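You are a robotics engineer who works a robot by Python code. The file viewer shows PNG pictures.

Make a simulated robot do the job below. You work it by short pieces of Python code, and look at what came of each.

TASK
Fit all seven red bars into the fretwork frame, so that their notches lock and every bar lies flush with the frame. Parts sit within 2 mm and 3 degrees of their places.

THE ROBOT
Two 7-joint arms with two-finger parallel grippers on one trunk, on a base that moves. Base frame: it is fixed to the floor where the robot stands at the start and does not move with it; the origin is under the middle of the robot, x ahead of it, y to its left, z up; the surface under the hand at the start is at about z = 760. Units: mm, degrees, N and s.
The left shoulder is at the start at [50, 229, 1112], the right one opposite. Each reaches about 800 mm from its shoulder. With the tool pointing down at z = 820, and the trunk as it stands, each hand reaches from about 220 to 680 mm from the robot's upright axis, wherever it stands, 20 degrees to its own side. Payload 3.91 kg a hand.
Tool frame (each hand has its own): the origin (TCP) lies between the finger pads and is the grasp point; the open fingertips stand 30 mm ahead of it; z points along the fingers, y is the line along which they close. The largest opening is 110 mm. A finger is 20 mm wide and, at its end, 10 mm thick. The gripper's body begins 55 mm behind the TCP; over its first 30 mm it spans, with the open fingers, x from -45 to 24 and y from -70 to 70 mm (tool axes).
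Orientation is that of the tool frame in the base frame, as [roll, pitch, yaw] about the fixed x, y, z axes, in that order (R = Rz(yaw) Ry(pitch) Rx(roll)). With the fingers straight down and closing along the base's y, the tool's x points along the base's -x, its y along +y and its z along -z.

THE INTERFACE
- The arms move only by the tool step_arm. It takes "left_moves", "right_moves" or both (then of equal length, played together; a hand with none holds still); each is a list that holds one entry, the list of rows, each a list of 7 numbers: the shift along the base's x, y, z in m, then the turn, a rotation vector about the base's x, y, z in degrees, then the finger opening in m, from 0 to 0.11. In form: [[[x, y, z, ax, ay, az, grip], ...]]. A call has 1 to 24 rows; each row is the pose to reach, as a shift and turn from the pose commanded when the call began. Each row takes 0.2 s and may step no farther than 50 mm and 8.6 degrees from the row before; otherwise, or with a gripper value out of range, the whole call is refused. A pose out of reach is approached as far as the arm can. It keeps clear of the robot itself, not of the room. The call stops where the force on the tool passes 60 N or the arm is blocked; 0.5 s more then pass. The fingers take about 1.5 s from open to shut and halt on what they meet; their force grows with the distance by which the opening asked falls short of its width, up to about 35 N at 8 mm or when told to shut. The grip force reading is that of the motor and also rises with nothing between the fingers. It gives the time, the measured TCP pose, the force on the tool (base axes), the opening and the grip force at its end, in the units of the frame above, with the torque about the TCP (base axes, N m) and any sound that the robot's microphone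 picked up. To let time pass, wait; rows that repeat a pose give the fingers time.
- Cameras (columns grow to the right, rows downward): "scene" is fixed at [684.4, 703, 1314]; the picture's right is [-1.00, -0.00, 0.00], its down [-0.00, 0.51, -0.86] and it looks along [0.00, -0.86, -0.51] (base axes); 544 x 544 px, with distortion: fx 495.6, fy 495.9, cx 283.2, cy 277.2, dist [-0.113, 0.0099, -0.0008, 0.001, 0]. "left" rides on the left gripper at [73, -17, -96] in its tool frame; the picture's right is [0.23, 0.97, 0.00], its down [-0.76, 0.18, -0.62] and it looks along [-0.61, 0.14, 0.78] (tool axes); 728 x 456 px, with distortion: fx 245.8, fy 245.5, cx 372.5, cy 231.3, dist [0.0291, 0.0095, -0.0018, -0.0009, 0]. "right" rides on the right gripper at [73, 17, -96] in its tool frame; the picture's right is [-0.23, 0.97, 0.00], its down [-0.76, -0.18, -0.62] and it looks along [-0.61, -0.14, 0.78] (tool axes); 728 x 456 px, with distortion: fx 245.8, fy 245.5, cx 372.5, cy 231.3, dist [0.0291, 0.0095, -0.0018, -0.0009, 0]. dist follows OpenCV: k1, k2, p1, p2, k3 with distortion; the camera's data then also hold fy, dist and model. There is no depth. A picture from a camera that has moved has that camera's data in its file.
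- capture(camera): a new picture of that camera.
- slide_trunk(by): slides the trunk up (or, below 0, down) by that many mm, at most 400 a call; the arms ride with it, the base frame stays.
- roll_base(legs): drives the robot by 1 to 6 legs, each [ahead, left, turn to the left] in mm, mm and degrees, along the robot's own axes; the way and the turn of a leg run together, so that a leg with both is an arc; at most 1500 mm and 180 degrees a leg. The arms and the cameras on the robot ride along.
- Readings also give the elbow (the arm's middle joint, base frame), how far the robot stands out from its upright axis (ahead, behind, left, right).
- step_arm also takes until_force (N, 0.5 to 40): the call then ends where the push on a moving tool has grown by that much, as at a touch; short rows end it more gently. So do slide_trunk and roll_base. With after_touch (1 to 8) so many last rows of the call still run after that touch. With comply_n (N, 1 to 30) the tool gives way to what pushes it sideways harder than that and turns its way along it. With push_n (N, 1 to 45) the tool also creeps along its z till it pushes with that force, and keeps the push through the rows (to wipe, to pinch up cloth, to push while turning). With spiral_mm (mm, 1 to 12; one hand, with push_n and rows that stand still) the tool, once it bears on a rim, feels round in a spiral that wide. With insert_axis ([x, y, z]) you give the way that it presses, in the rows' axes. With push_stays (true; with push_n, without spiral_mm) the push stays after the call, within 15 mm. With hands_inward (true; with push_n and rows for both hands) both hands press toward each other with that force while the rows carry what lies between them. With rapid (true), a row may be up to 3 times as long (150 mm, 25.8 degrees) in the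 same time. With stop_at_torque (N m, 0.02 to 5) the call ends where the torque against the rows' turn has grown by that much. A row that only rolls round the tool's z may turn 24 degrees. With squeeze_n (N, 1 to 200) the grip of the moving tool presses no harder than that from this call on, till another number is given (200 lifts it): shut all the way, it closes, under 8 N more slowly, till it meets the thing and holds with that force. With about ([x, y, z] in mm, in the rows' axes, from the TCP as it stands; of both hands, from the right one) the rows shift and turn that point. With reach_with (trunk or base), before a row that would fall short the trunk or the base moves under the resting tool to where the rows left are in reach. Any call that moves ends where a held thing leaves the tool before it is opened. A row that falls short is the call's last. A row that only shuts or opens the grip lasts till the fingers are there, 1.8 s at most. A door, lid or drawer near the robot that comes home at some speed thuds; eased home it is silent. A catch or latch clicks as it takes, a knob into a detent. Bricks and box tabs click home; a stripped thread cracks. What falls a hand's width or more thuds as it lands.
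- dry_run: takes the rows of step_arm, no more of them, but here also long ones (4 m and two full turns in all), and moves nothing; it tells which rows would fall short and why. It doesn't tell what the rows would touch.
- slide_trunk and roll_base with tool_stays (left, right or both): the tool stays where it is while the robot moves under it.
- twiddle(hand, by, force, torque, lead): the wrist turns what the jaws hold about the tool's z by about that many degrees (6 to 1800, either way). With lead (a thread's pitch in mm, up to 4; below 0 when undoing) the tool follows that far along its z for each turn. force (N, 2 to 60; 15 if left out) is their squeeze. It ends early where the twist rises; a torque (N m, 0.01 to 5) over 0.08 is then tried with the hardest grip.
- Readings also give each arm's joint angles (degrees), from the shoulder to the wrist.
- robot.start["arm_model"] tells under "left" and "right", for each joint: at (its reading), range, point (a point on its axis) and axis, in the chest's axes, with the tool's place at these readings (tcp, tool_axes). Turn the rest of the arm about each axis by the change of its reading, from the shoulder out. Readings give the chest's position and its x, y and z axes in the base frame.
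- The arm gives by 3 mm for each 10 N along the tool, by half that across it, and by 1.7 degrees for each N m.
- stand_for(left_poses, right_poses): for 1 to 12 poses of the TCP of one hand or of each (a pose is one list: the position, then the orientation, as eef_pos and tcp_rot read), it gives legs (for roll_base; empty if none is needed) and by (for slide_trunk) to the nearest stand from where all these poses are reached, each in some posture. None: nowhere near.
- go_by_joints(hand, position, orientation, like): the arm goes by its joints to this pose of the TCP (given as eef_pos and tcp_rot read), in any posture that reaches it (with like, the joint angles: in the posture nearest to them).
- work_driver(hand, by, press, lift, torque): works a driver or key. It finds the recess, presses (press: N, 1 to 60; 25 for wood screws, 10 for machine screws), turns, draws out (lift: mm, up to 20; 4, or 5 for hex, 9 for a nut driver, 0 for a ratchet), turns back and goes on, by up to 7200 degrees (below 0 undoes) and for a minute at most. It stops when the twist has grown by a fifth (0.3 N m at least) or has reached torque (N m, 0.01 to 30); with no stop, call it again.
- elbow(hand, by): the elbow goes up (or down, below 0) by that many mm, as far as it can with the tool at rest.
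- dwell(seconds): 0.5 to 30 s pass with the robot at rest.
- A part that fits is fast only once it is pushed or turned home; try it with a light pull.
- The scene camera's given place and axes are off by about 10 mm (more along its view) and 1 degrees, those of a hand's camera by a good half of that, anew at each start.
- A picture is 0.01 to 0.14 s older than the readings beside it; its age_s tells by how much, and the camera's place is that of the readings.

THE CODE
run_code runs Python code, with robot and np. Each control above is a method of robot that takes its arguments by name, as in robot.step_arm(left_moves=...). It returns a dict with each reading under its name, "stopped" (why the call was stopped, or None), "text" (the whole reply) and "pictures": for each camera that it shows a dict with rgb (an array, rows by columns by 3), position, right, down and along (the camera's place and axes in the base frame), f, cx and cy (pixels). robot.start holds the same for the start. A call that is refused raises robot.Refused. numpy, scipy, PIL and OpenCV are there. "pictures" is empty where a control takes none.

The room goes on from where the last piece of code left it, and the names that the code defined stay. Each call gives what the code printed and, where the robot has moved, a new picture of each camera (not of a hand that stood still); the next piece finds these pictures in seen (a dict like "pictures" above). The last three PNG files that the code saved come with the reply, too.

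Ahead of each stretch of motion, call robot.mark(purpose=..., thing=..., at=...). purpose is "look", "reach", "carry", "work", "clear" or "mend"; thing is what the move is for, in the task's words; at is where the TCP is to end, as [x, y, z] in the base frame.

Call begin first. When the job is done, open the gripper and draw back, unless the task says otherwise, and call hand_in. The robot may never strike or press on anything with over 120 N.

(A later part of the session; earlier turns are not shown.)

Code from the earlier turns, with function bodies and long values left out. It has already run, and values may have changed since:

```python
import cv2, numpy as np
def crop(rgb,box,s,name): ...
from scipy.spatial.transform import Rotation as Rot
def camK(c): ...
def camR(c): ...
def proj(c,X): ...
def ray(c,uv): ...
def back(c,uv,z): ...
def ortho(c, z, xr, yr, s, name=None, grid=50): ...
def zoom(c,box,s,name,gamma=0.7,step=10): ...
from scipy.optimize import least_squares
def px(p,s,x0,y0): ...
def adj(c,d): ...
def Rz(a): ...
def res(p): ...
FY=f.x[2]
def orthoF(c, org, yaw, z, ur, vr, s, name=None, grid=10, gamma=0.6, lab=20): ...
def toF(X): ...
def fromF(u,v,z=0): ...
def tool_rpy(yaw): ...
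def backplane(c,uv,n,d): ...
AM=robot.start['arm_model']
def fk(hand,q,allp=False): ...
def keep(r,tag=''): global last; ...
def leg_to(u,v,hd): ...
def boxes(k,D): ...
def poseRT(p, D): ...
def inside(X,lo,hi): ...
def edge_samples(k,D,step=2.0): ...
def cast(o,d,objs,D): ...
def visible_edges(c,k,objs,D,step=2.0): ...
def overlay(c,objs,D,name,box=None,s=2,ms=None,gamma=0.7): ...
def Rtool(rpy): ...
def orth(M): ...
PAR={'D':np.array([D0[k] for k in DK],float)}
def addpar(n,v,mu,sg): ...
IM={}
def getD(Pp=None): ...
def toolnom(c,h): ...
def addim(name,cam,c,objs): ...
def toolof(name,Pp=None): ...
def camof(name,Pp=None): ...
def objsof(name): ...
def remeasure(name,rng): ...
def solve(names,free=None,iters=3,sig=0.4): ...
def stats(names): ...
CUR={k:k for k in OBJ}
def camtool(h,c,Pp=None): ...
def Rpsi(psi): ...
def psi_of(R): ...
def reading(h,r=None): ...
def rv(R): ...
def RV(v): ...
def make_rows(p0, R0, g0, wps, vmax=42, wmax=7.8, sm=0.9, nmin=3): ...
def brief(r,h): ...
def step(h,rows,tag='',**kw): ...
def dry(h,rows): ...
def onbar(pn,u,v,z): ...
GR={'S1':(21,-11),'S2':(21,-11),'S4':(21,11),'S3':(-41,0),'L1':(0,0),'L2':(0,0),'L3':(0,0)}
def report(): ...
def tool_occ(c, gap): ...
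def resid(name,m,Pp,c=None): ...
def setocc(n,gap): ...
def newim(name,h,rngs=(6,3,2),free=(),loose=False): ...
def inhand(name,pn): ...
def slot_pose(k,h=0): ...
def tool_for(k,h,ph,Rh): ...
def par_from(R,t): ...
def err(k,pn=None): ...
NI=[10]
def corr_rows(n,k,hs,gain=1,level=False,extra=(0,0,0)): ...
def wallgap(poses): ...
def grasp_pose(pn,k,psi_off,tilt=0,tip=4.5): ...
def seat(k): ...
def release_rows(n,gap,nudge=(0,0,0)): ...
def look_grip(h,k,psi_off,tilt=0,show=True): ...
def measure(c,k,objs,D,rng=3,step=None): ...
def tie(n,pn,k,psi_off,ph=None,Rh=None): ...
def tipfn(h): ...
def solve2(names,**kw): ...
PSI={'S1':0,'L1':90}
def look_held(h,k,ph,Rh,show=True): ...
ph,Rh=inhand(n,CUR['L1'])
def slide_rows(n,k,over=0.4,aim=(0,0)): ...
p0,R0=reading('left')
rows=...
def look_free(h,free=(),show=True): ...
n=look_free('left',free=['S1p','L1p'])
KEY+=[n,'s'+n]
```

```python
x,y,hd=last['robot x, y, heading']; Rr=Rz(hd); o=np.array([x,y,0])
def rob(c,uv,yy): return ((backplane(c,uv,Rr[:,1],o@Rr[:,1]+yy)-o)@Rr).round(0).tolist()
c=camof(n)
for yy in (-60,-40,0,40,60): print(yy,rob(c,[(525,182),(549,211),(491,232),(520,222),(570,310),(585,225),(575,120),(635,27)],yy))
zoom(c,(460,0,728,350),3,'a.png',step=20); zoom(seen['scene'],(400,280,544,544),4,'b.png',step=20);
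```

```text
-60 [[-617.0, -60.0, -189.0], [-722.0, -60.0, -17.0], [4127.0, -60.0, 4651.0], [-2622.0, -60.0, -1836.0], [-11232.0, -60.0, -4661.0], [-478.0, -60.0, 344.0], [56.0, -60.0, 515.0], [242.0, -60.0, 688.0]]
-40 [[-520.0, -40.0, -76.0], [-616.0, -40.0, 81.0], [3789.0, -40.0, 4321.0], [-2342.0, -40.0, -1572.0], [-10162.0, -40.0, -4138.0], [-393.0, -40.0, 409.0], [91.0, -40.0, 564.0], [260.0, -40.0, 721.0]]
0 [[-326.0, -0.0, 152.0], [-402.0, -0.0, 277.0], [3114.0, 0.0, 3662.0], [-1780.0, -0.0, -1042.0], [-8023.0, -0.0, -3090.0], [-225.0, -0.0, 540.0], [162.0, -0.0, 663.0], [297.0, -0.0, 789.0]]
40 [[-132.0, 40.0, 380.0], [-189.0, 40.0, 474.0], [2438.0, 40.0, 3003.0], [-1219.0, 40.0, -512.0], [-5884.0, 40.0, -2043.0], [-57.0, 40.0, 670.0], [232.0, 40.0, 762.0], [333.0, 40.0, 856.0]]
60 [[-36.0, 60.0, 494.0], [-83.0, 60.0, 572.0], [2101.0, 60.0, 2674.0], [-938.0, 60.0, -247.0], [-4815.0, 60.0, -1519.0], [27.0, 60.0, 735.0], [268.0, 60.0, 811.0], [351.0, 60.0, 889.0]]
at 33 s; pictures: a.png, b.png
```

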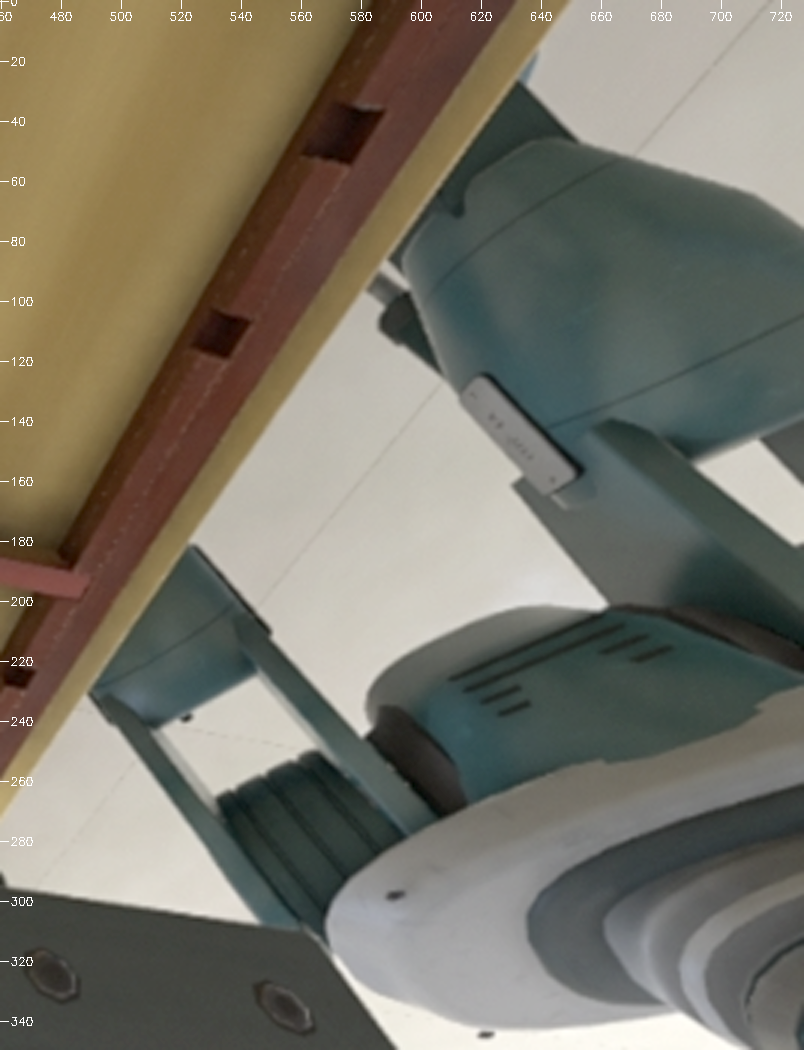

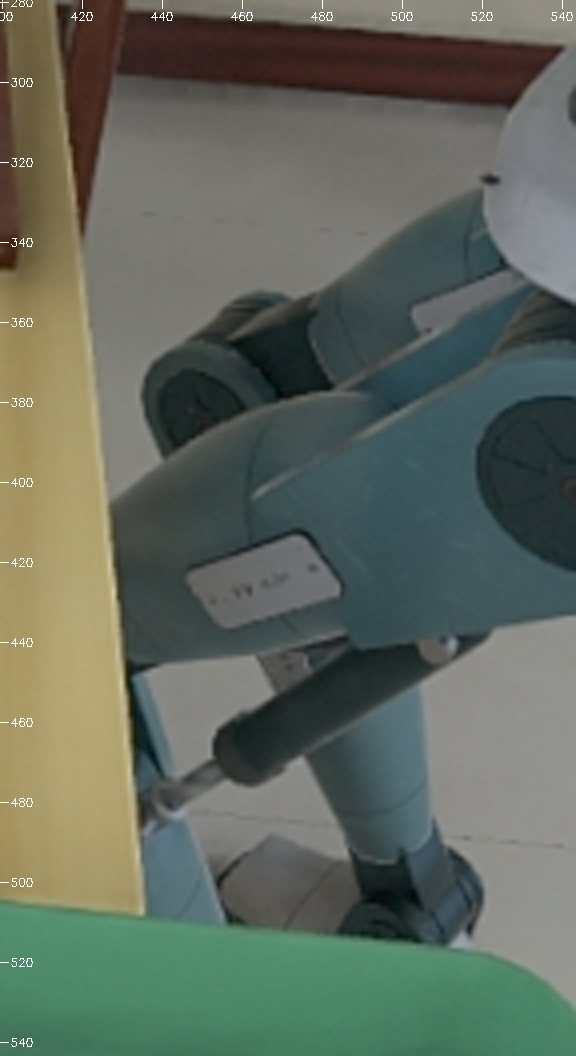

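```python
def tri(rs):
    A=np.zeros((3,3));b=np.zeros(3)
    for c,uv,base in rs:
        Rr=Rz(base[2]); o=(c['position']-[base[0],base[1],0])@Rr; d=ray(c,[uv])[0]@Rr; M=np.eye(3)-np.outer(d,d); A+=M; b+=M@o
    return np.linalg.solve(A,b)
Sc=camof('s0'); bA=last['robot x, y, heading']; b0=robot.start['robot x, y, heading']
print('right knee inner face',tri([(Sc,(508,427),b0),(Sc,(449,383),bA)]))
print('left thigh plate',tri([(Sc,(465,424),bA),(camof(n),(633,144),bA)]))
for yy in (230,260,290): print(yy,rob(Sc,[(543,401),(540,364),(480,378),(428,404)],yy))
```

```text
right knee inner face [161.14 -81.72 446.09]
left thigh plate [ 27.24 -20.22 538.98]
230 [[-110.0, 230.0, 784.0], [-88.0, 230.0, 844.0], [-8.0, 230.0, 768.0], [70.0, 230.0, 656.0]]
260 [[-114.0, 260.0, 808.0], [-93.0, 260.0, 865.0], [-17.0, 260.0, 793.0], [57.0, 260.0, 686.0]]
290 [[-119.0, 290.0, 832.0], [-99.0, 290.0, 886.0], [-27.0, 290.0, 818.0], [44.0, 290.0, 716.0]]
at 33 s; pictures: none, as the robot has not moved
```

```python
for yy in (70,100,130): print('left thigh top',yy,rob(Sc,[(490,378),(470,380),(450,388),(428,404)],yy))
for yy in (-150,-120,-90): print('right thigh top',yy,rob(Sc,[(519,327),(500,336),(478,353),(465,353)],yy))
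for yy in (-40,0,60): print('pelvis',yy,rob(Sc,[(521,325),(530,302)],yy),rob(camof(n),[(570,310),(620,265),(700,238)],yy))
def ik(h,p,R,base,cz=1110):
    Rr=Rz(base[2]); pl=(p-[base[0],base[1],cz])@Rr; Rl=Rr.T@R; rg=np.array(AM[h]['range']); best=None
    for q0 in ([85,52,-106,114,-102,72,10],[-33,133,39,114,-58,74,-134],[85,52,106,114,102,72,0],[85,52,-106,114,-102,72,-100],[30,60,-30,90,-60,60,0],[0,90,0,90,-60,60,100]):
        def fn(q):
            T,RR=fk(h,q); return np.r_[T-pl,3*rv(RR@Rl.T),0.5*((q-rg.mean(1))/(np.ptp(rg,axis=1)/2))**3]
        s=least_squares(fn,np.clip(q0,rg[:,0]+1,rg[:,1]-1),bounds=rg.T,max_nfev=60)
        if best is None or s.cost<best.cost: best=s
    return np.linalg.norm(best.fun[:6]).round(1),best.x.round(0)
bB=[*fromF(-305,-105)[:2],FY+17]
for k,h,po,tl in (('S2','right',0,0),('L2','right',-90,8),('S3','right',0,0),('L3','left',90,0),('S4','left',0,0)):
    pg,Rg=grasp_pose(k,k,po,tl,6); R,p=poseRT(PAR[k],getD()); Rh_=Rpsi(po).T; ph_=-Rh_@np.array([*GR[k],36.])
    print(k,ik(h,pg,Rg,bB),ik(h,*tool_for(k,0,ph_,Rh_),bB))
print(bB,leg_to(-305,-105,17))
```

```text
left thigh top 70 [[22.0, 70.0, 647.0], [60.0, 70.0, 618.0], [97.0, 70.0, 572.0], [139.0, 70.0, 496.0]]
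left thigh top 100 [[13.0, 100.0, 671.0], [50.0, 100.0, 644.0], [86.0, 100.0, 599.0], [126.0, 100.0, 526.0]]
left thigh top 130 [[5.0, 130.0, 696.0], [40.0, 130.0, 669.0], [75.0, 130.0, 627.0], [113.0, 130.0, 556.0]]
right thigh top -150 [[53.0, -150.0, 643.0], [90.0, -150.0, 598.0], [131.0, -150.0, 523.0], [164.0, -150.0, 505.0]]
right thigh top -120 [[46.0, -120.0, 663.0], [81.0, -120.0, 619.0], [121.0, -120.0, 546.0], [153.0, -120.0, 528.0]]
right thigh top -90 [[38.0, -90.0, 682.0], [72.0, -90.0, 640.0], [111.0, -90.0, 569.0], [142.0, -90.0, 551.0]]
pelvis -40 [[23.0, -40.0, 721.0], [19.0, -40.0, 779.0]] [[-10162.0, -40.0, -4138.0], [-481.0, -40.0, 524.0], [-61.0, -40.0, 768.0]]
pelvis 0 [[12.0, 0.0, 746.0], [9.0, -0.0, 802.0]] [[-8023.0, -0.0, -3090.0], [-295.0, 0.0, 631.0], [41.0, -0.0, 826.0]]
pelvis 60 [[-3.0, 60.0, 784.0], [-6.0, 60.0, 836.0]] [[-4815.0, 60.0, -1519.0], [-16.0, 60.0, 792.0], [192.0, 60.0, 913.0]]
S2 (np.float64(0.0), array([  70.,   66.,  -87.,   96., -100.,   76.,  -41.])) (np.float64(0.0), array([  79.,   34., -105.,  124., -110.,   78.,  -69.]))
L2 (np.float64(0.0), array([ 77.,  32., -91.,  47., -98.,  70., -56.])) (np.float64(0.0), array([  81.,    6., -108.,  115., -107.,   77.,   40.]))
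S3 (np.float64(0.0), array([ 79.,  20., -95.,  53., -93.,  77., -41.])) (np.float64(0.0), array([  78.,   -8., -102.,   88., -102.,   80.,  -63.]))
L3 (np.float64(0.0), array([ 78.,  26., -93.,  46., -92.,  77.,  21.])) (np.float64(0.0), array([  81.,   18., -107.,  116., -106.,   76.,   -6.]))
S4 (np.float64(0.0), array([ 76.,  49., -91.,  63., -93.,  76.,  -6.])) (np.float64(0.0), array([  82.,   11., -106.,  106., -103.,   76., -100.]))
[np.float64(258.0242180824727), np.float64(-243.7005770833499), np.float64(7.654872816184806)] [107.6730443970503, -163.53196483165075, 53.25487281618481]
at 33 s; pictures: none, as the robot has not moved
```

```python
pg,Rg=grasp_pose('S2','S2',0,0,6)
robot.mark(purpose='reach',thing='red bar 3 (short, one notch down)',at=pg.tolist())
r=keep(robot.roll_base(legs=[leg_to(-308,-72,19)]),'standB'); print(r['text'])
print(toF([*r['robot x, y, heading'][:2],0]))
```

```text
clock: 40.0
left_eef_pos: [630.1, 24.7, 959.3]
left_tcp_rot: [179.8, 0.0, -52.7]
left_contact_force: [-0.2, -1.1, 0.7]
left_wrist_torque: [0.04, -0.01, 0.0]
left_finger_gap: 34.9
left_gripper_force: 0.1
left_joint angles: [101.1, 54.8, -94.8, 119.1, -82.2, 90.5, 9.8]
left_elbow: [474.2, 283.2, 1142.2]
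right_eef_pos: [652.5, -432.3, 1026.2]
right_tcp_rot: [179.9, 0.1, -178.5]
right_contact_force: [-0.7, 0.5, -0.3]
right_wrist_torque: [0.03, -0.01, 0.04]
right_finger_gap: 109.6
right_gripper_force: 0.0
right_joint angles: [-32.9, 133.3, 39.3, 113.7, -57.9, 74.7, -134.4]
right_elbow: [441.1, -637.1, 1284.3]
trunk travel left (down, up): [-328.0, 175.0]
robot x, y, heading: [248.2, -192.7, 1.6]
stands out: [473.0, 295.0, 532.0, 520.0]
chest position: [246.4, -194.4, 1107.5]
chest axes: [[0.9996, 0.0265, 0.0], [-0.0265, 0.9996, 0.0], [0.0, 0.0, 1.0]]
stops so far: 1
stopped in leg 1: the robot was blocked (the scanner: something stands in the base's way); the commanded pose is now the measured one
[-322.98  -56.27 -777.7 ]
at 40 s; pictures: scene, right, left
```

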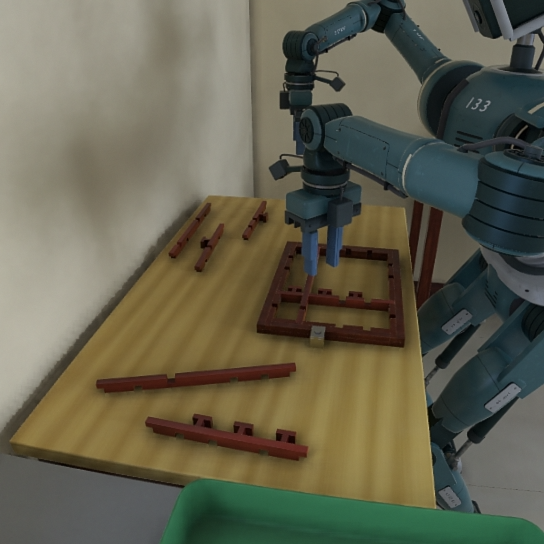

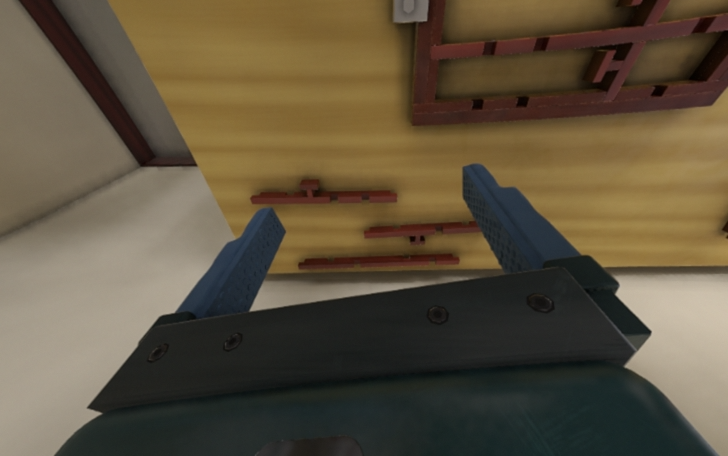

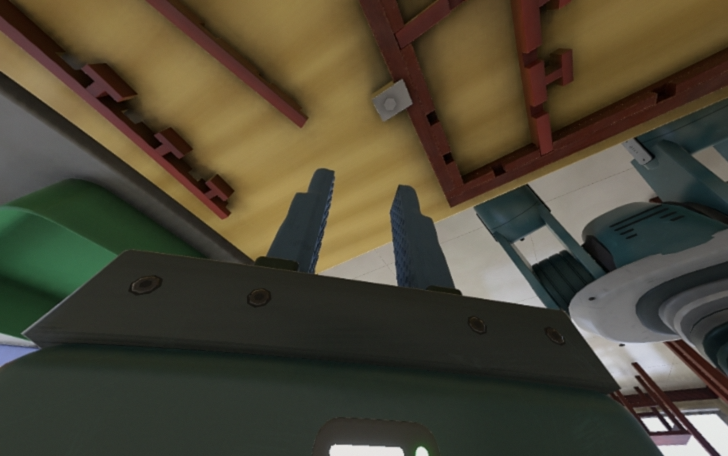

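```python
nr=look_free('right',show=True); nl=look_free('left',show=False); KEY+=[nr,nl,'s'+nr]
for q in KEY[-5:]: remeasure(q,1.75)
sd=solve2(KEY,iters=2); stats(KEY[-3:]); print(PAR['he_right'],sd['he_right'],err('S1'),err('L1'))
bB=last['robot x, y, heading']
for k,h,po,tl in (('S2','right',0,0),('L2','right',-90,14),('S3','right',0,0),('L3','left',90,0),('S4','left',0,0)):
    pg,Rg=grasp_pose(k,k,po,tl,6); Rh_=Rpsi(po).T; ph_=-Rh_@np.array([*GR[k],36.]); PSI[k]=po
    print(k,ik(h,pg,Rg,bB,1107),ik(h,*tool_for(k,0,ph_,Rh_),bB,1107))
pg,Rg=grasp_pose('S2','S2',0,0,6); p0,R0=toolof(nr)
rR,_=make_rows(p0,R0,110,[(pg+[0,0,60],Rg,58)])
pgl,Rgl=grasp_pose('L3','L3',90,0,6); pl,Rl=toolof(nl)
rL,_=make_rows(pl,Rl,35,[(pgl+[0,0,110],Rgl,35)],nmin=len(rR)); print(len(rR),len(rL),rR[-1],rL[-1])
print(robot.dry_run(left_moves=[rL],right_moves=[rR])['text'])
```

```text
reading-cam [ 0.94  1.67  0.47  0.04 -0.14 -0.01]
r27 [ 0.77  0.6   0.56  0.07  0.03 -0.02] F:388/0.28 S1:228/0.26 S2:745/0.16 S3:630/0.22 L1:310/0.62 L2:858/0.20 L3:8/0.52
r27 [ 0.77  0.6   0.57  0.07  0.03 -0.02] F:386/0.28 S1:227/0.26 S2:747/0.16 S3:630/0.22 L1:310/0.62 L2:857/0.20 L3:8/0.52
sr27 [ 9.03  1.13 -7.54 -0.13  0.08 -0.25] F:1115/0.18 S1:247/0.14 S2:245/0.15 S3:277/0.16 S4:500/0.14 L1:85/0.22 L2:361/0.22 L3:499/0.14
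reading-cam [-0.66 -0.68 -0.13  0.15  0.2   0.03]
l28 [ 0.38 -0.89 -0.04  0.06  0.1   0.03] F:594/0.16 S1:400/0.21 S4:903/0.24 L1:22/1.79 L3:325/0.31
l28 [ 0.38 -0.89 -0.04  0.06  0.1   0.03] F:594/0.16 S1:400/0.21 S4:903/0.24 L1:22/1.79 L3:325/0.31
sl28 [ 9.03  1.13 -7.54 -0.13  0.08 -0.25] F:1115/0.18 S1:247/0.14 S2:245/0.15 S3:277/0.16 S4:500/0.14 L1:85/0.22 L2:361/0.22 L3:499/0.14
r27 [ 0.7   0.69  0.37  0.06 -0.02 -0.01] F:387/0.28 S1:226/0.24 S2:754/0.15 S3:631/0.23 L1:308/0.43 L2:865/0.19 L3:8/0.52
l28 [ 0.31 -0.77  0.04  0.06  0.11  0.03] F:592/0.15 S1:402/0.21 S4:902/0.22 L1:22/1.27 L3:332/0.29
sr27 [ 9.17  1.18 -7.61 -0.14  0.09 -0.26] F:1103/0.18 S1:248/0.15 S2:245/0.14 S3:277/0.16 S4:501/0.14 L1:80/0.24 L2:361/0.20 L3:499/0.14
[0.06 5.97 1.81 0.3  0.48 0.28] [0.36 0.32 0.49 0.05 0.05 0.06] (array([ 0.38, -0.23, -0.  ]), array([ 0.01, -0.01,  0.09])) (array([ 0.22, -0.46,  0.01]), array([ 0.01, -0.  ,  0.01]))
S2 (np.float64(0.0), array([ 74.,  59., -90.,  84., -97.,  76., -52.])) (np.float64(0.0), array([  79.,   38., -104.,  123., -109.,   78.,  -80.]))
L2 (np.float64(0.0), array([  77.,   26.,  -90.,   39., -100.,   65.,  -64.])) (np.float64(0.0), array([  82.,   11., -108.,  119., -107.,   77.,   33.]))
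S3 (np.float64(0.0), array([ 79.,  13., -94.,  40., -92.,  78., -52.])) (np.float64(0.0), array([  79.,   -5., -103.,   94., -102.,   79.,  -67.]))
L3 (np.float64(0.0), array([ 79.,  33., -94.,  57., -93.,  77.,  31.])) (np.float64(0.0), array([  82.,   15., -107.,  113., -105.,   76.,   -0.]))
S4 (np.float64(0.0), array([ 75.,  56., -90.,  75., -95.,  76.,   4.])) (np.float64(0.0), array([ 76.,   9., -99., 102.,  74., -82.,  83.]))
15 15 [0.09679901557576215, -0.11901218934599711, -0.1729718349621121, -0.10594125737809951, 0.08551225576197496, -102.22959323754289, 0.058] [0.19779760670104143, 0.0755945081128768, -0.05634110789983651, 0.2233756690165514, 0.05750127329560932, 60.77780785964896, 0.035]
every row is in reach
at 40 s; pictures: scene, a.png
```

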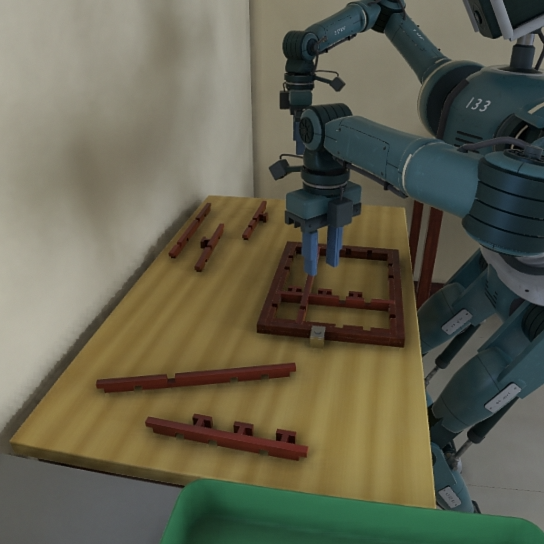

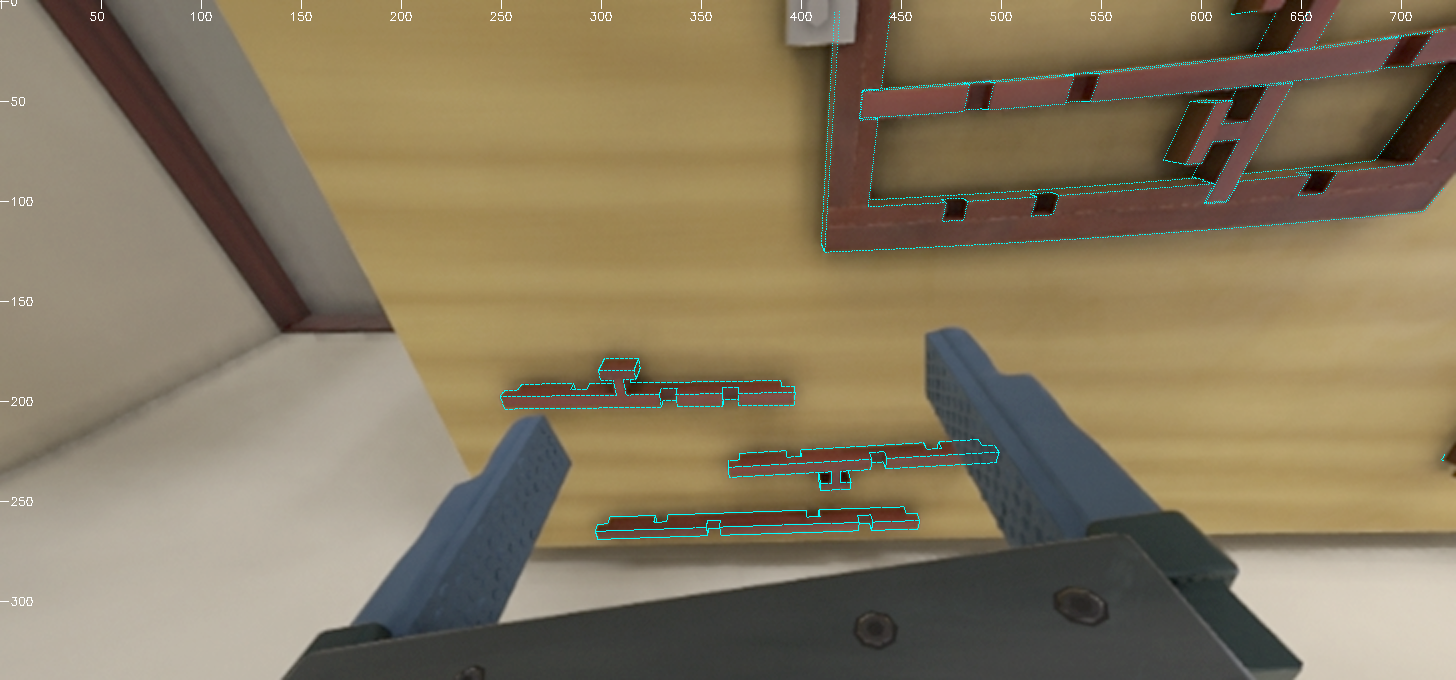

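```python
pg,Rg=grasp_pose('S2','S2',0,0,6.5)
rR,_=make_rows(p0,R0,110,[(pg+[0,0,60],Rg,56),(pg,Rg,52)],vmax=35,sm=0.5)
rL,_=make_rows(pl,Rl,35,[(pgl+[0,0,110],Rgl,35)],nmin=len(rR)); print(len(rR),len(rL))
robot.mark(purpose='reach',thing='red bar 3 (short, one notch down)',at=pg.tolist())
r=keep(robot.step_arm(left_moves=[rL],right_moves=[rR]),'toS2'); brief(r,'right'); brief(r,'left'); print(pg)
p,R=reading('right')
if r['stopped'] is None and np.linalg.norm(p-pg)<4.5 and np.linalg.norm(r['right_contact_force'])<4:
    r=step('right',[[0,0,0,0,0,0,0.0]],'gripS2')
```

```text
17 17
t 44.0 stopped None | pos [750.2, -551.1, 794.8] rot [179.9, -0.3, 79.4] F [-0.4, -0.4, 0.0] M [0.03, -0.02, 0.03] gap 51.2 0.1 q [-65.6, 141.1, 20.7, 83.6, -54.2, 43.8, -61.0] elb [538.5, -604.8, 1192.8] base [248.2, -192.7, 1.6] chest z 1107.4
  > left joints allow a turn about the tool's z of: [200.0, -140.0]
  > right joints allow a turn about the tool's z of: [240.0, -110.0]
  > stops so far: 1
t 44.0 stopped None | pos [826.6, 99.6, 903.4] rot [179.8, 0.0, 8.0] F [-0.2, 0.2, 0.0] M [0.02, -0.02, 0.0] gap 34.9 0.1 q [92.6, 36.0, -97.9, 62.8, -85.0, 85.2, 33.0] elb [548.1, 206.0, 1116.6] base [248.2, -192.7, 1.6] chest z 1107.4
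  > left joints allow a turn about the tool's z of: [200.0, -140.0]
  > right joints allow a turn about the tool's z of: [240.0, -110.0]
  > stops so far: 1
[ 749.05 -552.29  793.62]
t 44.8 stopped None | pos [750.2, -551.2, 794.9] rot [179.9, -0.3, 79.4] F [1.0, -0.4, 0.7] M [0.06, 0.04, 0.03] gap 32.6 34.6 q [-65.5, 141.1, 20.7, 83.6, -54.2, 43.8, -61.0] elb [538.5, -604.8, 1192.8] base [248.2, -192.7, 1.6] chest z 1107.4
  > right joints allow a turn about the tool's z of: [240.0, -110.0]
  > stops so far: 1
at 45 s; pictures: scene, right, left
```

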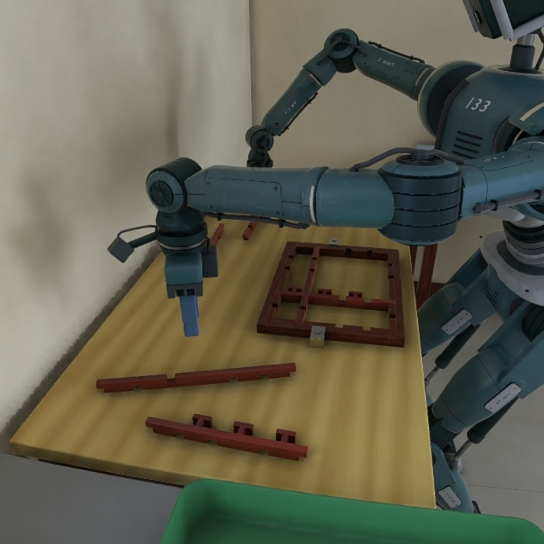

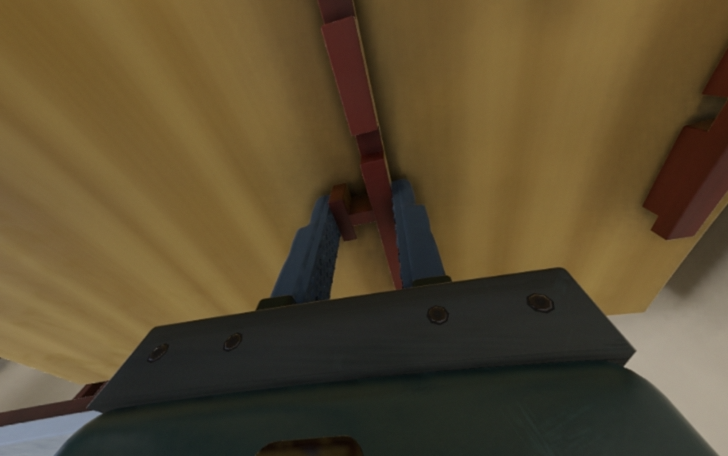

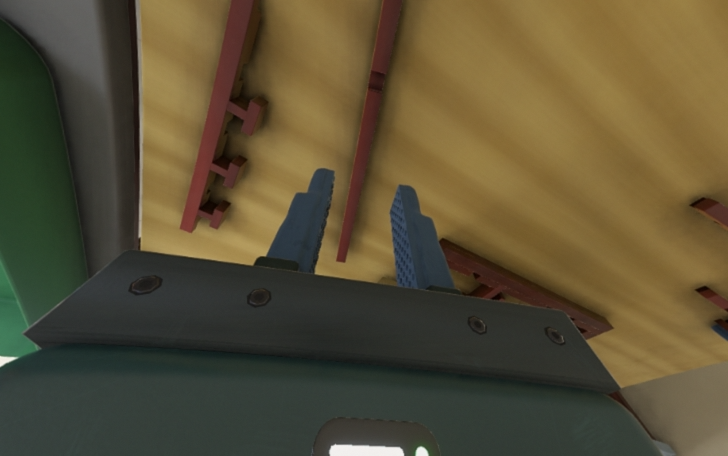

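```python
def look_grip(h,k,tilt=0,show=True):
    NI[0]+=1; n=h[0]+str(NI[0]); pn=k+'_'+n; po=PSI[k]
    t,Rt=toolnom(seen[h],h); t=(t+reading(h)[0])/2; Rh=Rpsi(po).T; R,p=poseRT(PAR[CUR[k]],getD())
    ph=(p+[0,0,6*np.sin(np.radians(tilt))]-t)@Rt; ph[1]=-(Rh@np.array([*GR[k],0]))[1]
    p=par_from(Rt@Rh,t+Rt@ph); p[3]=6*np.sin(np.radians(tilt)); p[4 if k[0]=='L' else 5]=0
    addpar(pn,p,p,[1.5,1.5,.3,.3 if tilt else .08]+([.03,1] if k[0]=='L' else [.5,.03])); CUR[k]=pn
    newim(n,h,free=[pn]); tie(n,pn,k,po); addim('s'+n,'scene',seen['scene'],CUR); names=[n,'s'+n]
    for i in range(2):
        for q in names: remeasure(q,1.75)
        s=solve2(names,free=[pn,IM[n]['pn']])
    stats(names); a,b=inhand(n,pn); print('tool',toolof(n)[0],'in hand',a,rv(b@Rh.T))
    if show: overlay(camof(n),objsof(n),getD(),'a.png',(0,0,728,340),2)
    return n,a,b
n,ph,Rh=look_grip('right','S2'); nl=look_free('left',show=False); KEY+=[n,nl]
sd=solve2(KEY,iters=2); stats([n,nl]); ph,Rh=inhand(n,CUR['S2']); print(PAR['he_right'],getD()['zt'],ph,rv(Rh@Rpsi(0)))
p0,R0=toolof(n); pt,Rt=tool_for('S2',25,ph,Rh)
rows,poses=make_rows(p0,R0,0,[(p0+[0,0,55],R0,0),(pt+[0,0,35],Rt,0),(pt,Rt,0)],vmax=35,sm=0.6); print(len(rows),pt); print([round(p[0][2]) for p in poses])
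d=robot.dry_run(right_moves=[rows])['text']; print(d)
```

```text
reading-cam [ 0.49  1.41  0.59  0.03  0.03 -0.2 ]
r29 [-0.59  1.33 -0.29 -0.06 -0.02 -0.03] S2:147/0.39 L2:119/0.35
r29 [-0.5   1.32 -0.28 -0.05  0.01 -0.05] S2:138/0.46 L2:115/0.38
sr29 [ 9.17  1.18 -7.61 -0.14  0.09 -0.26] F:1228/0.17 S1:246/0.16 S2:102/0.22 S3:118/0.16 S4:498/0.14 L1:135/0.16 L3:506/0.14
tool [ 749.21 -551.28  794.03] in hand [19.44 11.12 36.98] [ 0.12 -0.22  0.08]
reading-cam [-0.83 -0.49  0.79 -0.11  0.08  0.1 ]
l30 [ 0.37 -0.18  0.67 -0.04  0.04  0.06] F:301/0.14 S1:15/1.00 S2:177/0.29 S3:59/0.44 S4:830/0.37 L3:618/0.26
l30 [ 0.37 -0.18  0.67 -0.04  0.04  0.06] F:301/0.15 S1:15/1.00 S2:176/0.30 S3:59/0.43 S4:831/0.36 L3:623/0.26
sl30 [ 9.17  1.18 -7.61 -0.14  0.09 -0.26] F:1242/0.17 S1:244/0.16 S2:99/0.21 S3:116/0.15 S4:499/0.14 L1:141/0.16 L3:506/0.14
r29 [-0.1   1.18 -0.14 -0.04  0.01 -0.1 ] S2:138/0.44 L2:115/0.33
l30 [ 0.24 -0.2   0.73 -0.04  0.04  0.07] F:301/0.16 S1:15/1.07 S2:176/0.23 S3:59/0.37 S4:831/0.32 L3:623/0.25
[0.2  5.77 1.92 0.3  0.44 0.25] 757.2443341585605 [19.5  11.   37.02] [ 0.13 -0.24  0.07]
17 [ 578.69 -295.45  819.17]
[806, 828, 846, 850, 850, 851, 851, 851, 852, 852, 853, 853, 853, 853, 846, 830, 819]
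right hand would fall short: row 15, 16, 17 (row 15: joint 1, 2 at its end (1 is at the shoulder); short by 21.0 mm and 5.0 degrees; another posture of the arm reaches the last pose; with reach_with the robot looks for a place from which the rows are in reach)
at 45 s; pictures: scene, a.png
```

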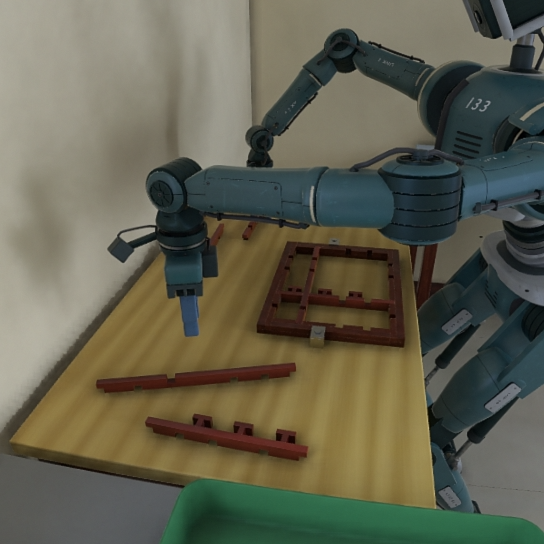

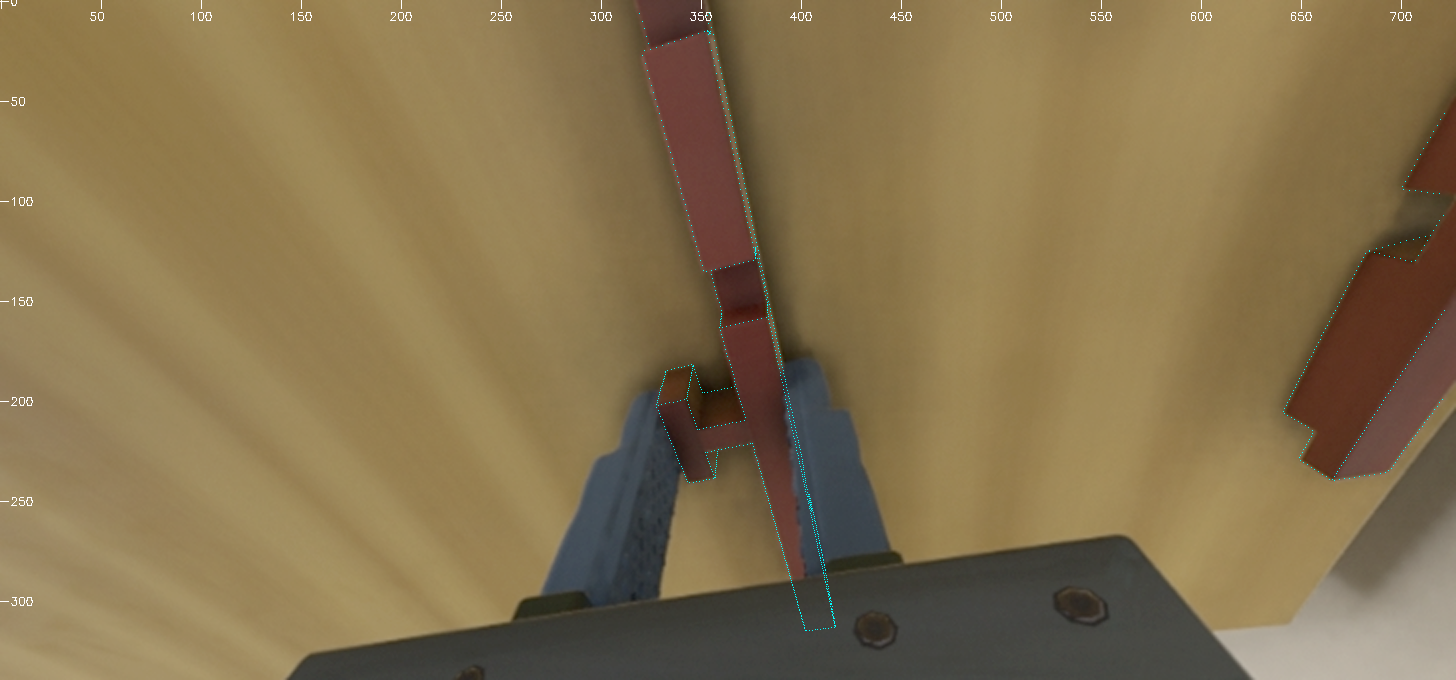

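```python
def ik_near(h,p,R,q0,base=None,cz=None):
    base=base or last['robot x, y, heading']; cz=cz or last['chest position'][2]
    Rr=Rz(base[2]); pl=(p-[base[0],base[1],cz])@Rr; Rl=Rr.T@R; rg=np.array(AM[h]['range']); q0=np.array(q0,float)
    s=least_squares(lambda q:np.r_[fk(h,q)[0]-pl,3*rv(fk(h,q)[1]@Rl.T),0.02*(q-q0)],np.clip(q0,rg[:,0]+.1,rg[:,1]-.1),bounds=rg.T); return s.x,np.linalg.norm(s.fun[:6])
def fkw(h,q):
    b=last['robot x, y, heading']; T,R=fk(h,q); return Rz(b[2])@T+[b[0],b[1],last['chest position'][2]],Rz(b[2])@R
for dA in ([0,0,130],[-80,0,130],[-140,0,130]):
  for like in ([79,38,-104,123,-109,78,-80],[50,45,-80,123,-109,60,-80]):
    qa,ea=ik_near('right',p0+dA,R0,last['right_joint angles']); qb,eb=ik_near('right',pt+[0,0,105],Rt,like)
    print(dA,qa.round(),qb.round(),round(ea,2),round(eb,2))
    out=[]
    for s in np.linspace(0,1,9):
        T,R=fkw('right',qa+s*(qb-qa)); out.append([*T.round(),np.degrees(np.arccos(-R[2,2])).round(),min((T+R@[x,0,37])[2] for x in (-100,140)).round()])
    print(np.array(out).T)
```

```text
[0, 0, 130] [-46. 138.  19.  89. -52.  59. -62.] [ 93.  40. -92. 128. -88.  89. -80.] 0.0 0.0
[[ 750.  694.  639.  609.  605.  610.  607.  593.  579.]
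 [-551. -639. -666. -635. -562. -471. -385. -323. -295.]
 [ 924.  947.  927.  890.  864.  862.  881.  905.  924.]
 [   0.    1.    7.   16.   25.   29.   27.   17.    0.]
 [ 887.  907.  879.  828.  789.  781.  804.  843.  887.]]
[0, 0, 130] [-46. 138.  19.  89. -52.  59. -62.] [ 80.  39. -78. 128. -93.  99. -80.] 0.0 0.01
[[ 750.  692.  635.  601.  591.  595.  596.  590.  579.]
 [-551. -634. -661. -636. -572. -488. -406. -339. -295.]
 [ 924.  942.  924.  888.  860.  854.  870.  897.  924.]
 [   0.    1.    7.   15.   23.   27.   25.   16.    0.]
 [ 887.  904.  878.  830.  790.  777.  794.  835.  887.]]
[-80, 0, 130] [-30. 135.   5. 109. -56.  52. -56.] [ 93.  40. -92. 128. -88.  89. -80.] 0.01 0.0
[[ 670.  633.  603.  590.  591.  594.  591.  583.  579.]
 [-551. -600. -602. -565. -502. -429. -364. -317. -295.]
 [ 924.  930.  911.  886.  873.  876.  891.  908.  924.]
 [   0.    5.   12.   20.   27.   30.   26.   16.    0.]
 [ 887.  885.  854.  817.  794.  795.  816.  849.  887.]]
[-80, 0, 130] [-30. 135.   5. 109. -56.  52. -56.] [ 80.  39. -78. 128. -93.  99. -80.] 0.01 0.01
[[ 670.  631.  599.  582.  579.  583.  584.  582.  579.]
 [-551. -596. -600. -569. -513. -447. -383. -331. -295.]
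 [ 924.  927.  908.  884.  868.  867.  881.  901.  924.]
 [   0.    4.   11.   18.   24.   26.   23.   15.    0.]
 [ 887.  883.  854.  819.  794.  790.  808.  842.  887.]]
[-140, 0, 130] [-19. 140.  -8. 122. -54.  43. -57.] [ 93.  40. -92. 128. -88.  89. -80.] 0.01 0.0
[[ 610.  586.  569.  566.  570.  576.  577.  576.  579.]
 [-551. -577. -569. -531. -475. -413. -357. -317. -295.]
 [ 924.  924.  907.  888.  879.  882.  894.  909.  924.]
 [   0.    7.   15.   23.   29.   30.   26.   16.    0.]
 [ 887.  876.  846.  816.  799.  801.  819.  849.  887.]]
[-140, 0, 130] [-19. 140.  -8. 122. -54.  43. -57.] [ 80.  39. -78. 128. -93.  99. -80.] 0.01 0.01
[[ 610.  584.  565.  558.  560.  566.  571.  575.  579.]
 [-551. -574. -567. -535. -486. -430. -376. -330. -295.]
 [ 924.  922.  905.  886.  874.  874.  884.  902.  924.]
 [   0.    6.   13.   20.   25.   27.   23.   14.    0.]
 [ 887.  875.  847.  817.  798.  796.  812.  844.  887.]]
at 45 s; pictures: none, as the robot has not moved
```

```python
robot.mark(purpose='carry',thing='red bar 3 (short, one notch down)',at=tool_for('S2',0,ph,Rh)[0].tolist())
rows,_=make_rows(p0,R0,0,[(p0+[0,0,40],R0,0),(p0+[-100,5,180],R0,0)],vmax=40,sm=0.6)
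r=step('right',rows,'liftS2')
pb=pt+[0,0,150]; qb,eb=ik_near('right',pb,Rt,[90,40,-92,126,-90,85,-80]); print(qb,eb)
r=keep(robot.go_by_joints(hand='right',position=pb.tolist(),orientation=Rot.from_matrix(Rt).as_euler('xyz',degrees=True).tolist(),like=qb.tolist()),'jointsS2'); brief(r,'right')
```

```text
t 46.9 stopped None | pos [649.0, -546.7, 977.1] rot [179.9, -0.2, 79.4] F [0.0, -0.7, -1.2] M [0.0, 0.03, -0.01] gap 32.6 34.7 q [-20.8, 128.2, 10.4, 112.2, -60.0, 65.1, -51.8] elb [395.6, -660.4, 1285.0] base [248.2, -192.7, 1.6] chest z 1107.6
  > right joints allow a turn about the tool's z of: [230.0, -120.0]
  > stops so far: 1
[ 97.62  39.64 -86.97 127.48 -80.32  92.49 -80.49] 0.0019476491287616128
Traceback (most recent call last):
  File "code48", line 6, in <module>
    r=keep(robot.go_by_joints(hand='right',position=pb.tolist(),orientation=Rot.from_matrix(Rt).as_euler('xyz',degrees=True).tolist(),like=qb.tolist()),'jointsS2'); brief(r,'right')
           ~~~~~~~~~~~~~~~~~~^^^^^^^^^^^^^^^^^^^^^^^^^^^^^^^^^^^^^^^^^^^^^^^^^^^^^^^^^^^^^^^^^^^^^^^^^^^^^^^^^^^^^^^^^^^^^^^^^^^^^^^^^^^^^^^^^^^^^^^^^^
Refused: it found no way there; nothing moved
at 47 s; pictures: scene, right
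```

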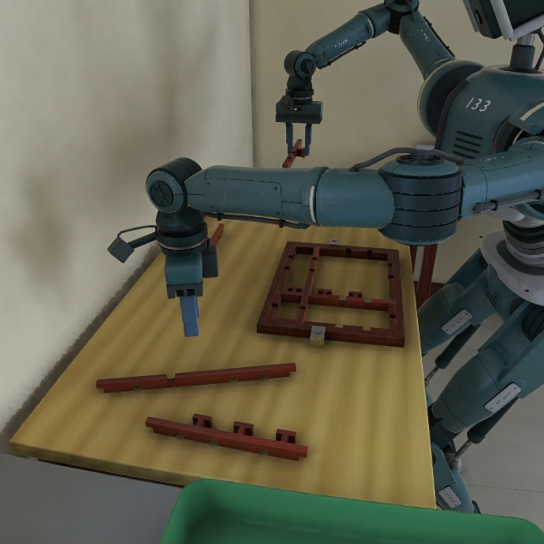

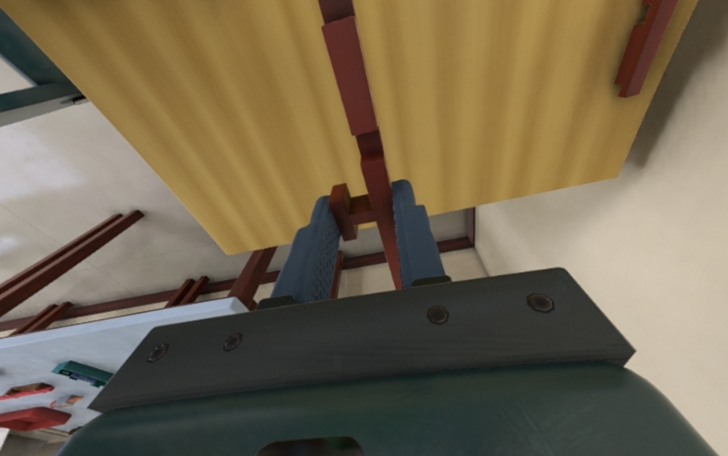

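```python
qa=np.array(last['right_joint angles']); pa=reading('right')[0]; cands=[]
for dz in (90,110,130,150):
  for q1 in (50,70,90,110):
    pb=pt+[0,0,dz]; qb,eb=ik_near('right',pb,Rt,[q1,40,-q1,126,-180+q1,90,-80]); out=[]
    for s in np.linspace(0,1,21):
        T,R=fkw('right',qa+s*(qb-qa)); out.append([*T,np.degrees(np.arccos(-R[2,2])),min((T+R@[x,0,37])[2] for x in (-100,140))])
    out=np.array(out); print(dz,qb.round(),round(eb,2),'sink',round(min(pa[2],pb[2])-out[:,2].min()),'tilt',out[:,3].max().round(),'bar low',out[:,4].min().round(),'xmin',out[:,0].min().round()); cands.append((pb,qb))
```

```text
90 [  59.   33.  -59.  128. -104.  115.  -84.] 0.01 sink 45 tilt 20.0 bar low 796.0 xmin 571.0
90 [ 72.  38. -73. 128. -97. 103. -81.] 0.0 sink 35 tilt 21.0 bar low 804.0 xmin 579.0
90 [ 89.  40. -91. 128. -91.  89. -80.] 0.0 sink 24 tilt 25.0 bar low 809.0 xmin 579.0
90 [ 105.   38. -108.  128.  -85.   76.  -81.] 0.0 sink 14 tilt 31.0 bar low 813.0 xmin 578.0
110 [ 63.  33. -59. 128. -99. 115. -82.] 0.01 sink 49 tilt 21.0 bar low 810.0 xmin 575.0
110 [ 75.  38. -72. 128. -94. 104. -80.] 0.0 sink 41 tilt 22.0 bar low 816.0 xmin 579.0
110 [ 91.  40. -89. 128. -88.  91. -80.] 0.0 sink 30 tilt 26.0 bar low 822.0 xmin 579.0
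110 [ 108.   38. -106.  128.  -82.   77.  -81.] 0.0 sink 21 tilt 32.0 bar low 826.0 xmin 579.0
130 [ 67.  33. -59. 128. -95. 115. -80.] 0.01 sink 54 tilt 22.0 bar low 823.0 xmin 579.0
130 [ 77.  37. -70. 128. -90. 106. -80.] 0.0 sink 47 tilt 24.0 bar low 829.0 xmin 579.0
130 [ 93.  40. -87. 128. -84.  92. -80.] 0.0 sink 37 tilt 27.0 bar low 834.0 xmin 579.0
130 [ 110.   38. -104.  128.  -78.   79.  -82.] 0.0 sink 28 tilt 33.0 bar low 838.0 xmin 579.0
150 [ 71.  33. -59. 127. -90. 115. -79.] 0.01 sink 60 tilt 24.0 bar low 836.0 xmin 579.0
150 [ 80.  36. -68. 127. -87. 107. -79.] 0.0 sink 54 tilt 25.0 bar low 840.0 xmin 579.0
150 [ 96.  40. -85. 127. -81.  94. -80.] 0.0 sink 45 tilt 28.0 bar low 846.0 xmin 579.0
150 [ 112.   39. -102.  127.  -75.   81.  -83.] 0.0 sink 37 tilt 34.0 bar low 849.0 xmin 579.0
at 47 s; pictures: none, as the robot has not moved
```

```python
for i in (6,11,7,2):
    pb,qb=cands[i]
    try:
        r=keep(robot.go_by_joints(hand='right',position=pb.tolist(),orientation=Rot.from_matrix(Rt).as_euler('xyz',degrees=True).tolist(),like=qb.tolist()),'jointsS2'); brief(r,'right'); print(i,pb); break
    except robot.Refused as ex: print(i,ex)
```

```text
6 it found no way there; nothing moved
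11 it found no way there; nothing moved
7 it found no way there; nothing moved
2 it found no way there; nothing moved
at 47 s; pictures: scene
```

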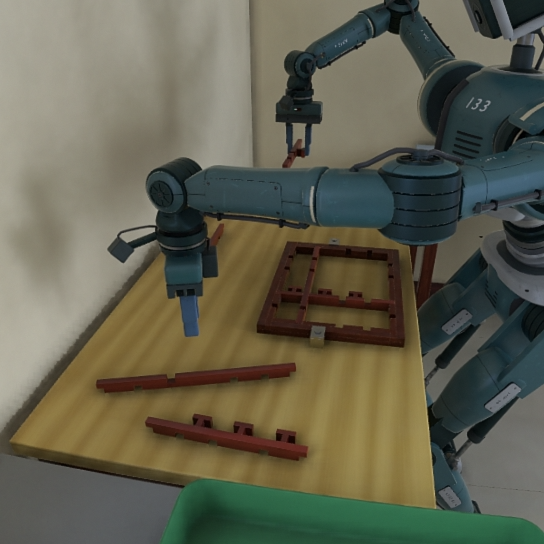

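```python
cands=[]
for pb in ([590,-450,940],[580,-400,940],[560,-480,950],[570,-350,930]):
  for q1 in (0,25,50):
    pb=np.array(pb,float); Rb=Rpsi(-100+90*(pb[1]+547)/250); qb,eb=ik_near('right',pb,Rb,[q1,70,-q1-20,126,-80,90,-70]); out=[]
    for s in np.linspace(0,1,21):
        T,R=fkw('right',qa+s*(qb-qa)); out.append([*T,np.degrees(np.arccos(-R[2,2])),min((T+R@[x,0,37])[2] for x in (-100,140))])
    out=np.array(out); print(len(cands),pb,qb.round(),round(eb,2),'sink',round(min(pa[2],pb[2])-out[:,2].min()),'tilt',out[:,3].max().round(),'bar low',out[:,4].min().round()); cands.append((pb,Rb,qb))
p0,R0=reading('right')
for hh in (25,0):
    pt_,Rt_=tool_for('S2',hh,ph,Rh); rows,poses=make_rows(p0,R0,0,[(pt_+[0,0,45],Rt_,0),(pt_,Rt_,0)],vmax=35,sm=0.6); dry('right',rows)
```

```text
code51:7: RuntimeWarning: invalid value encountered in arccos
  T,R=fkw('right',qa+s*(qb-qa)); out.append([*T,np.degrees(np.arccos(-R[2,2])),min((T+R@[x,0,37])[2] for x in (-100,140))])
0 [ 590. -450.  940.] [ 46.  60. -34. 131. -96. 115. -54.] 0.02 sink 17 tilt nan bar low 875.0
1 [ 590. -450.  940.] [ 51.  63. -41. 131. -94. 111. -53.] 0.01 sink 16 tilt nan bar low 875.0
2 [ 590. -450.  940.] [ 68.  69. -60. 131. -90. 102. -53.] 0.01 sink 16 tilt nan bar low 872.0
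3 [ 580. -400.  940.] [ 55.  53. -45. 134. -95. 115. -60.] 0.02 sink 27 tilt nan bar low 857.0
4 [ 580. -400.  940.] [ 56.  54. -47. 134. -94. 114. -60.] 0.01 sink 27 tilt nan bar low 858.0
5 [ 580. -400.  940.] [ 71.  60. -63. 134. -90. 104. -60.] 0.01 sink 24 tilt nan bar low 857.0
6 [ 560. -480.  950.] [ 35.  68. -20. 136. -91. 115. -46.] 0.02 sink 8 tilt nan bar low 898.0
7 [ 560. -480.  950.] [ 46.  75. -34. 136. -88. 106. -46.] 0.01 sink 7 tilt nan bar low 898.0
8 [ 560. -480.  950.] [ 66.  79. -57. 136. -86. 100. -46.] 0.01 sink 9 tilt nan bar low 894.0
9 [ 570. -350.  930.] [ 58.  44. -53. 134. -97. 115. -68.] 0.02 sink 36 tilt nan bar low 832.0
10 [ 570. -350.  930.] [ 59.  44. -53. 134. -97. 115. -68.] 0.01 sink 36 tilt nan bar low 832.0
11 [ 570. -350.  930.] [ 72.  49. -68. 134. -93. 104. -67.] 0.01 sink 30 tilt nan bar low 835.0
right hand would fall short: row 13, 14, 15 (row 13: joint 1, 2 at its end (1 is at the shoulder); short by 19.0 mm and 4.0 degrees; another posture of the arm reaches the last pose; with reach_with the robot looks for a place from which the rows are in reach)
right hand would fall short: row 12, 13, 14, 15 (row 12: joint 1, 2 at its end (1 is at the shoulder); short by 10.0 mm and 3.0 degrees; another posture of the arm reaches the last pose; with reach_with the robot looks for a place from which the rows are in reach)
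at 47 s; pictures: scene
```

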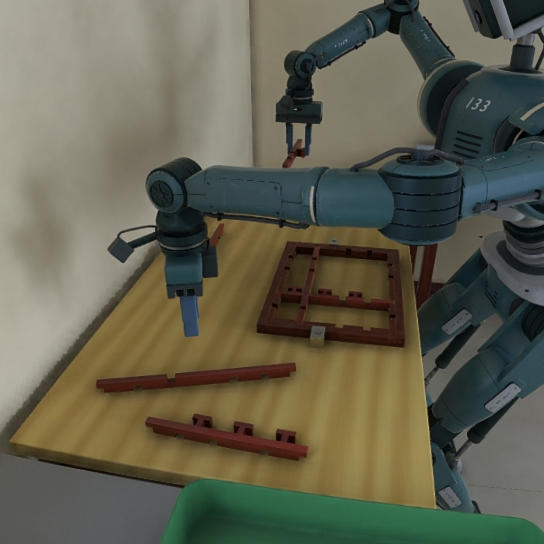

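```python
for i in (5,2,1,8,7):
    pb,Rb,qb=cands[i]
    try:
        r=keep(robot.go_by_joints(hand='right',position=pb.tolist(),orientation=Rot.from_matrix(Rb).as_euler('xyz',degrees=True).tolist(),like=qb.tolist()),'jointsS2'); brief(r,'right'); print(i,pb); break
    except robot.Refused as ex: print(i,ex)
```

```text
t 50.5 stopped None | pos [580.1, -399.7, 939.9] rot [-179.9, -0.1, 133.0] F [0.6, -0.8, -0.8] M [0.0, -0.01, 0.0] gap 32.6 35.3 q [69.7, 58.4, -62.2, 133.1, -90.7, 104.7, -59.5] elb [477.9, -673.1, 1054.9] base [248.2, -192.7, 1.6] chest z 1107.1
  > stops so far: 1
5 [ 580. -400.  940.]
at 51 s; pictures: scene, right
```

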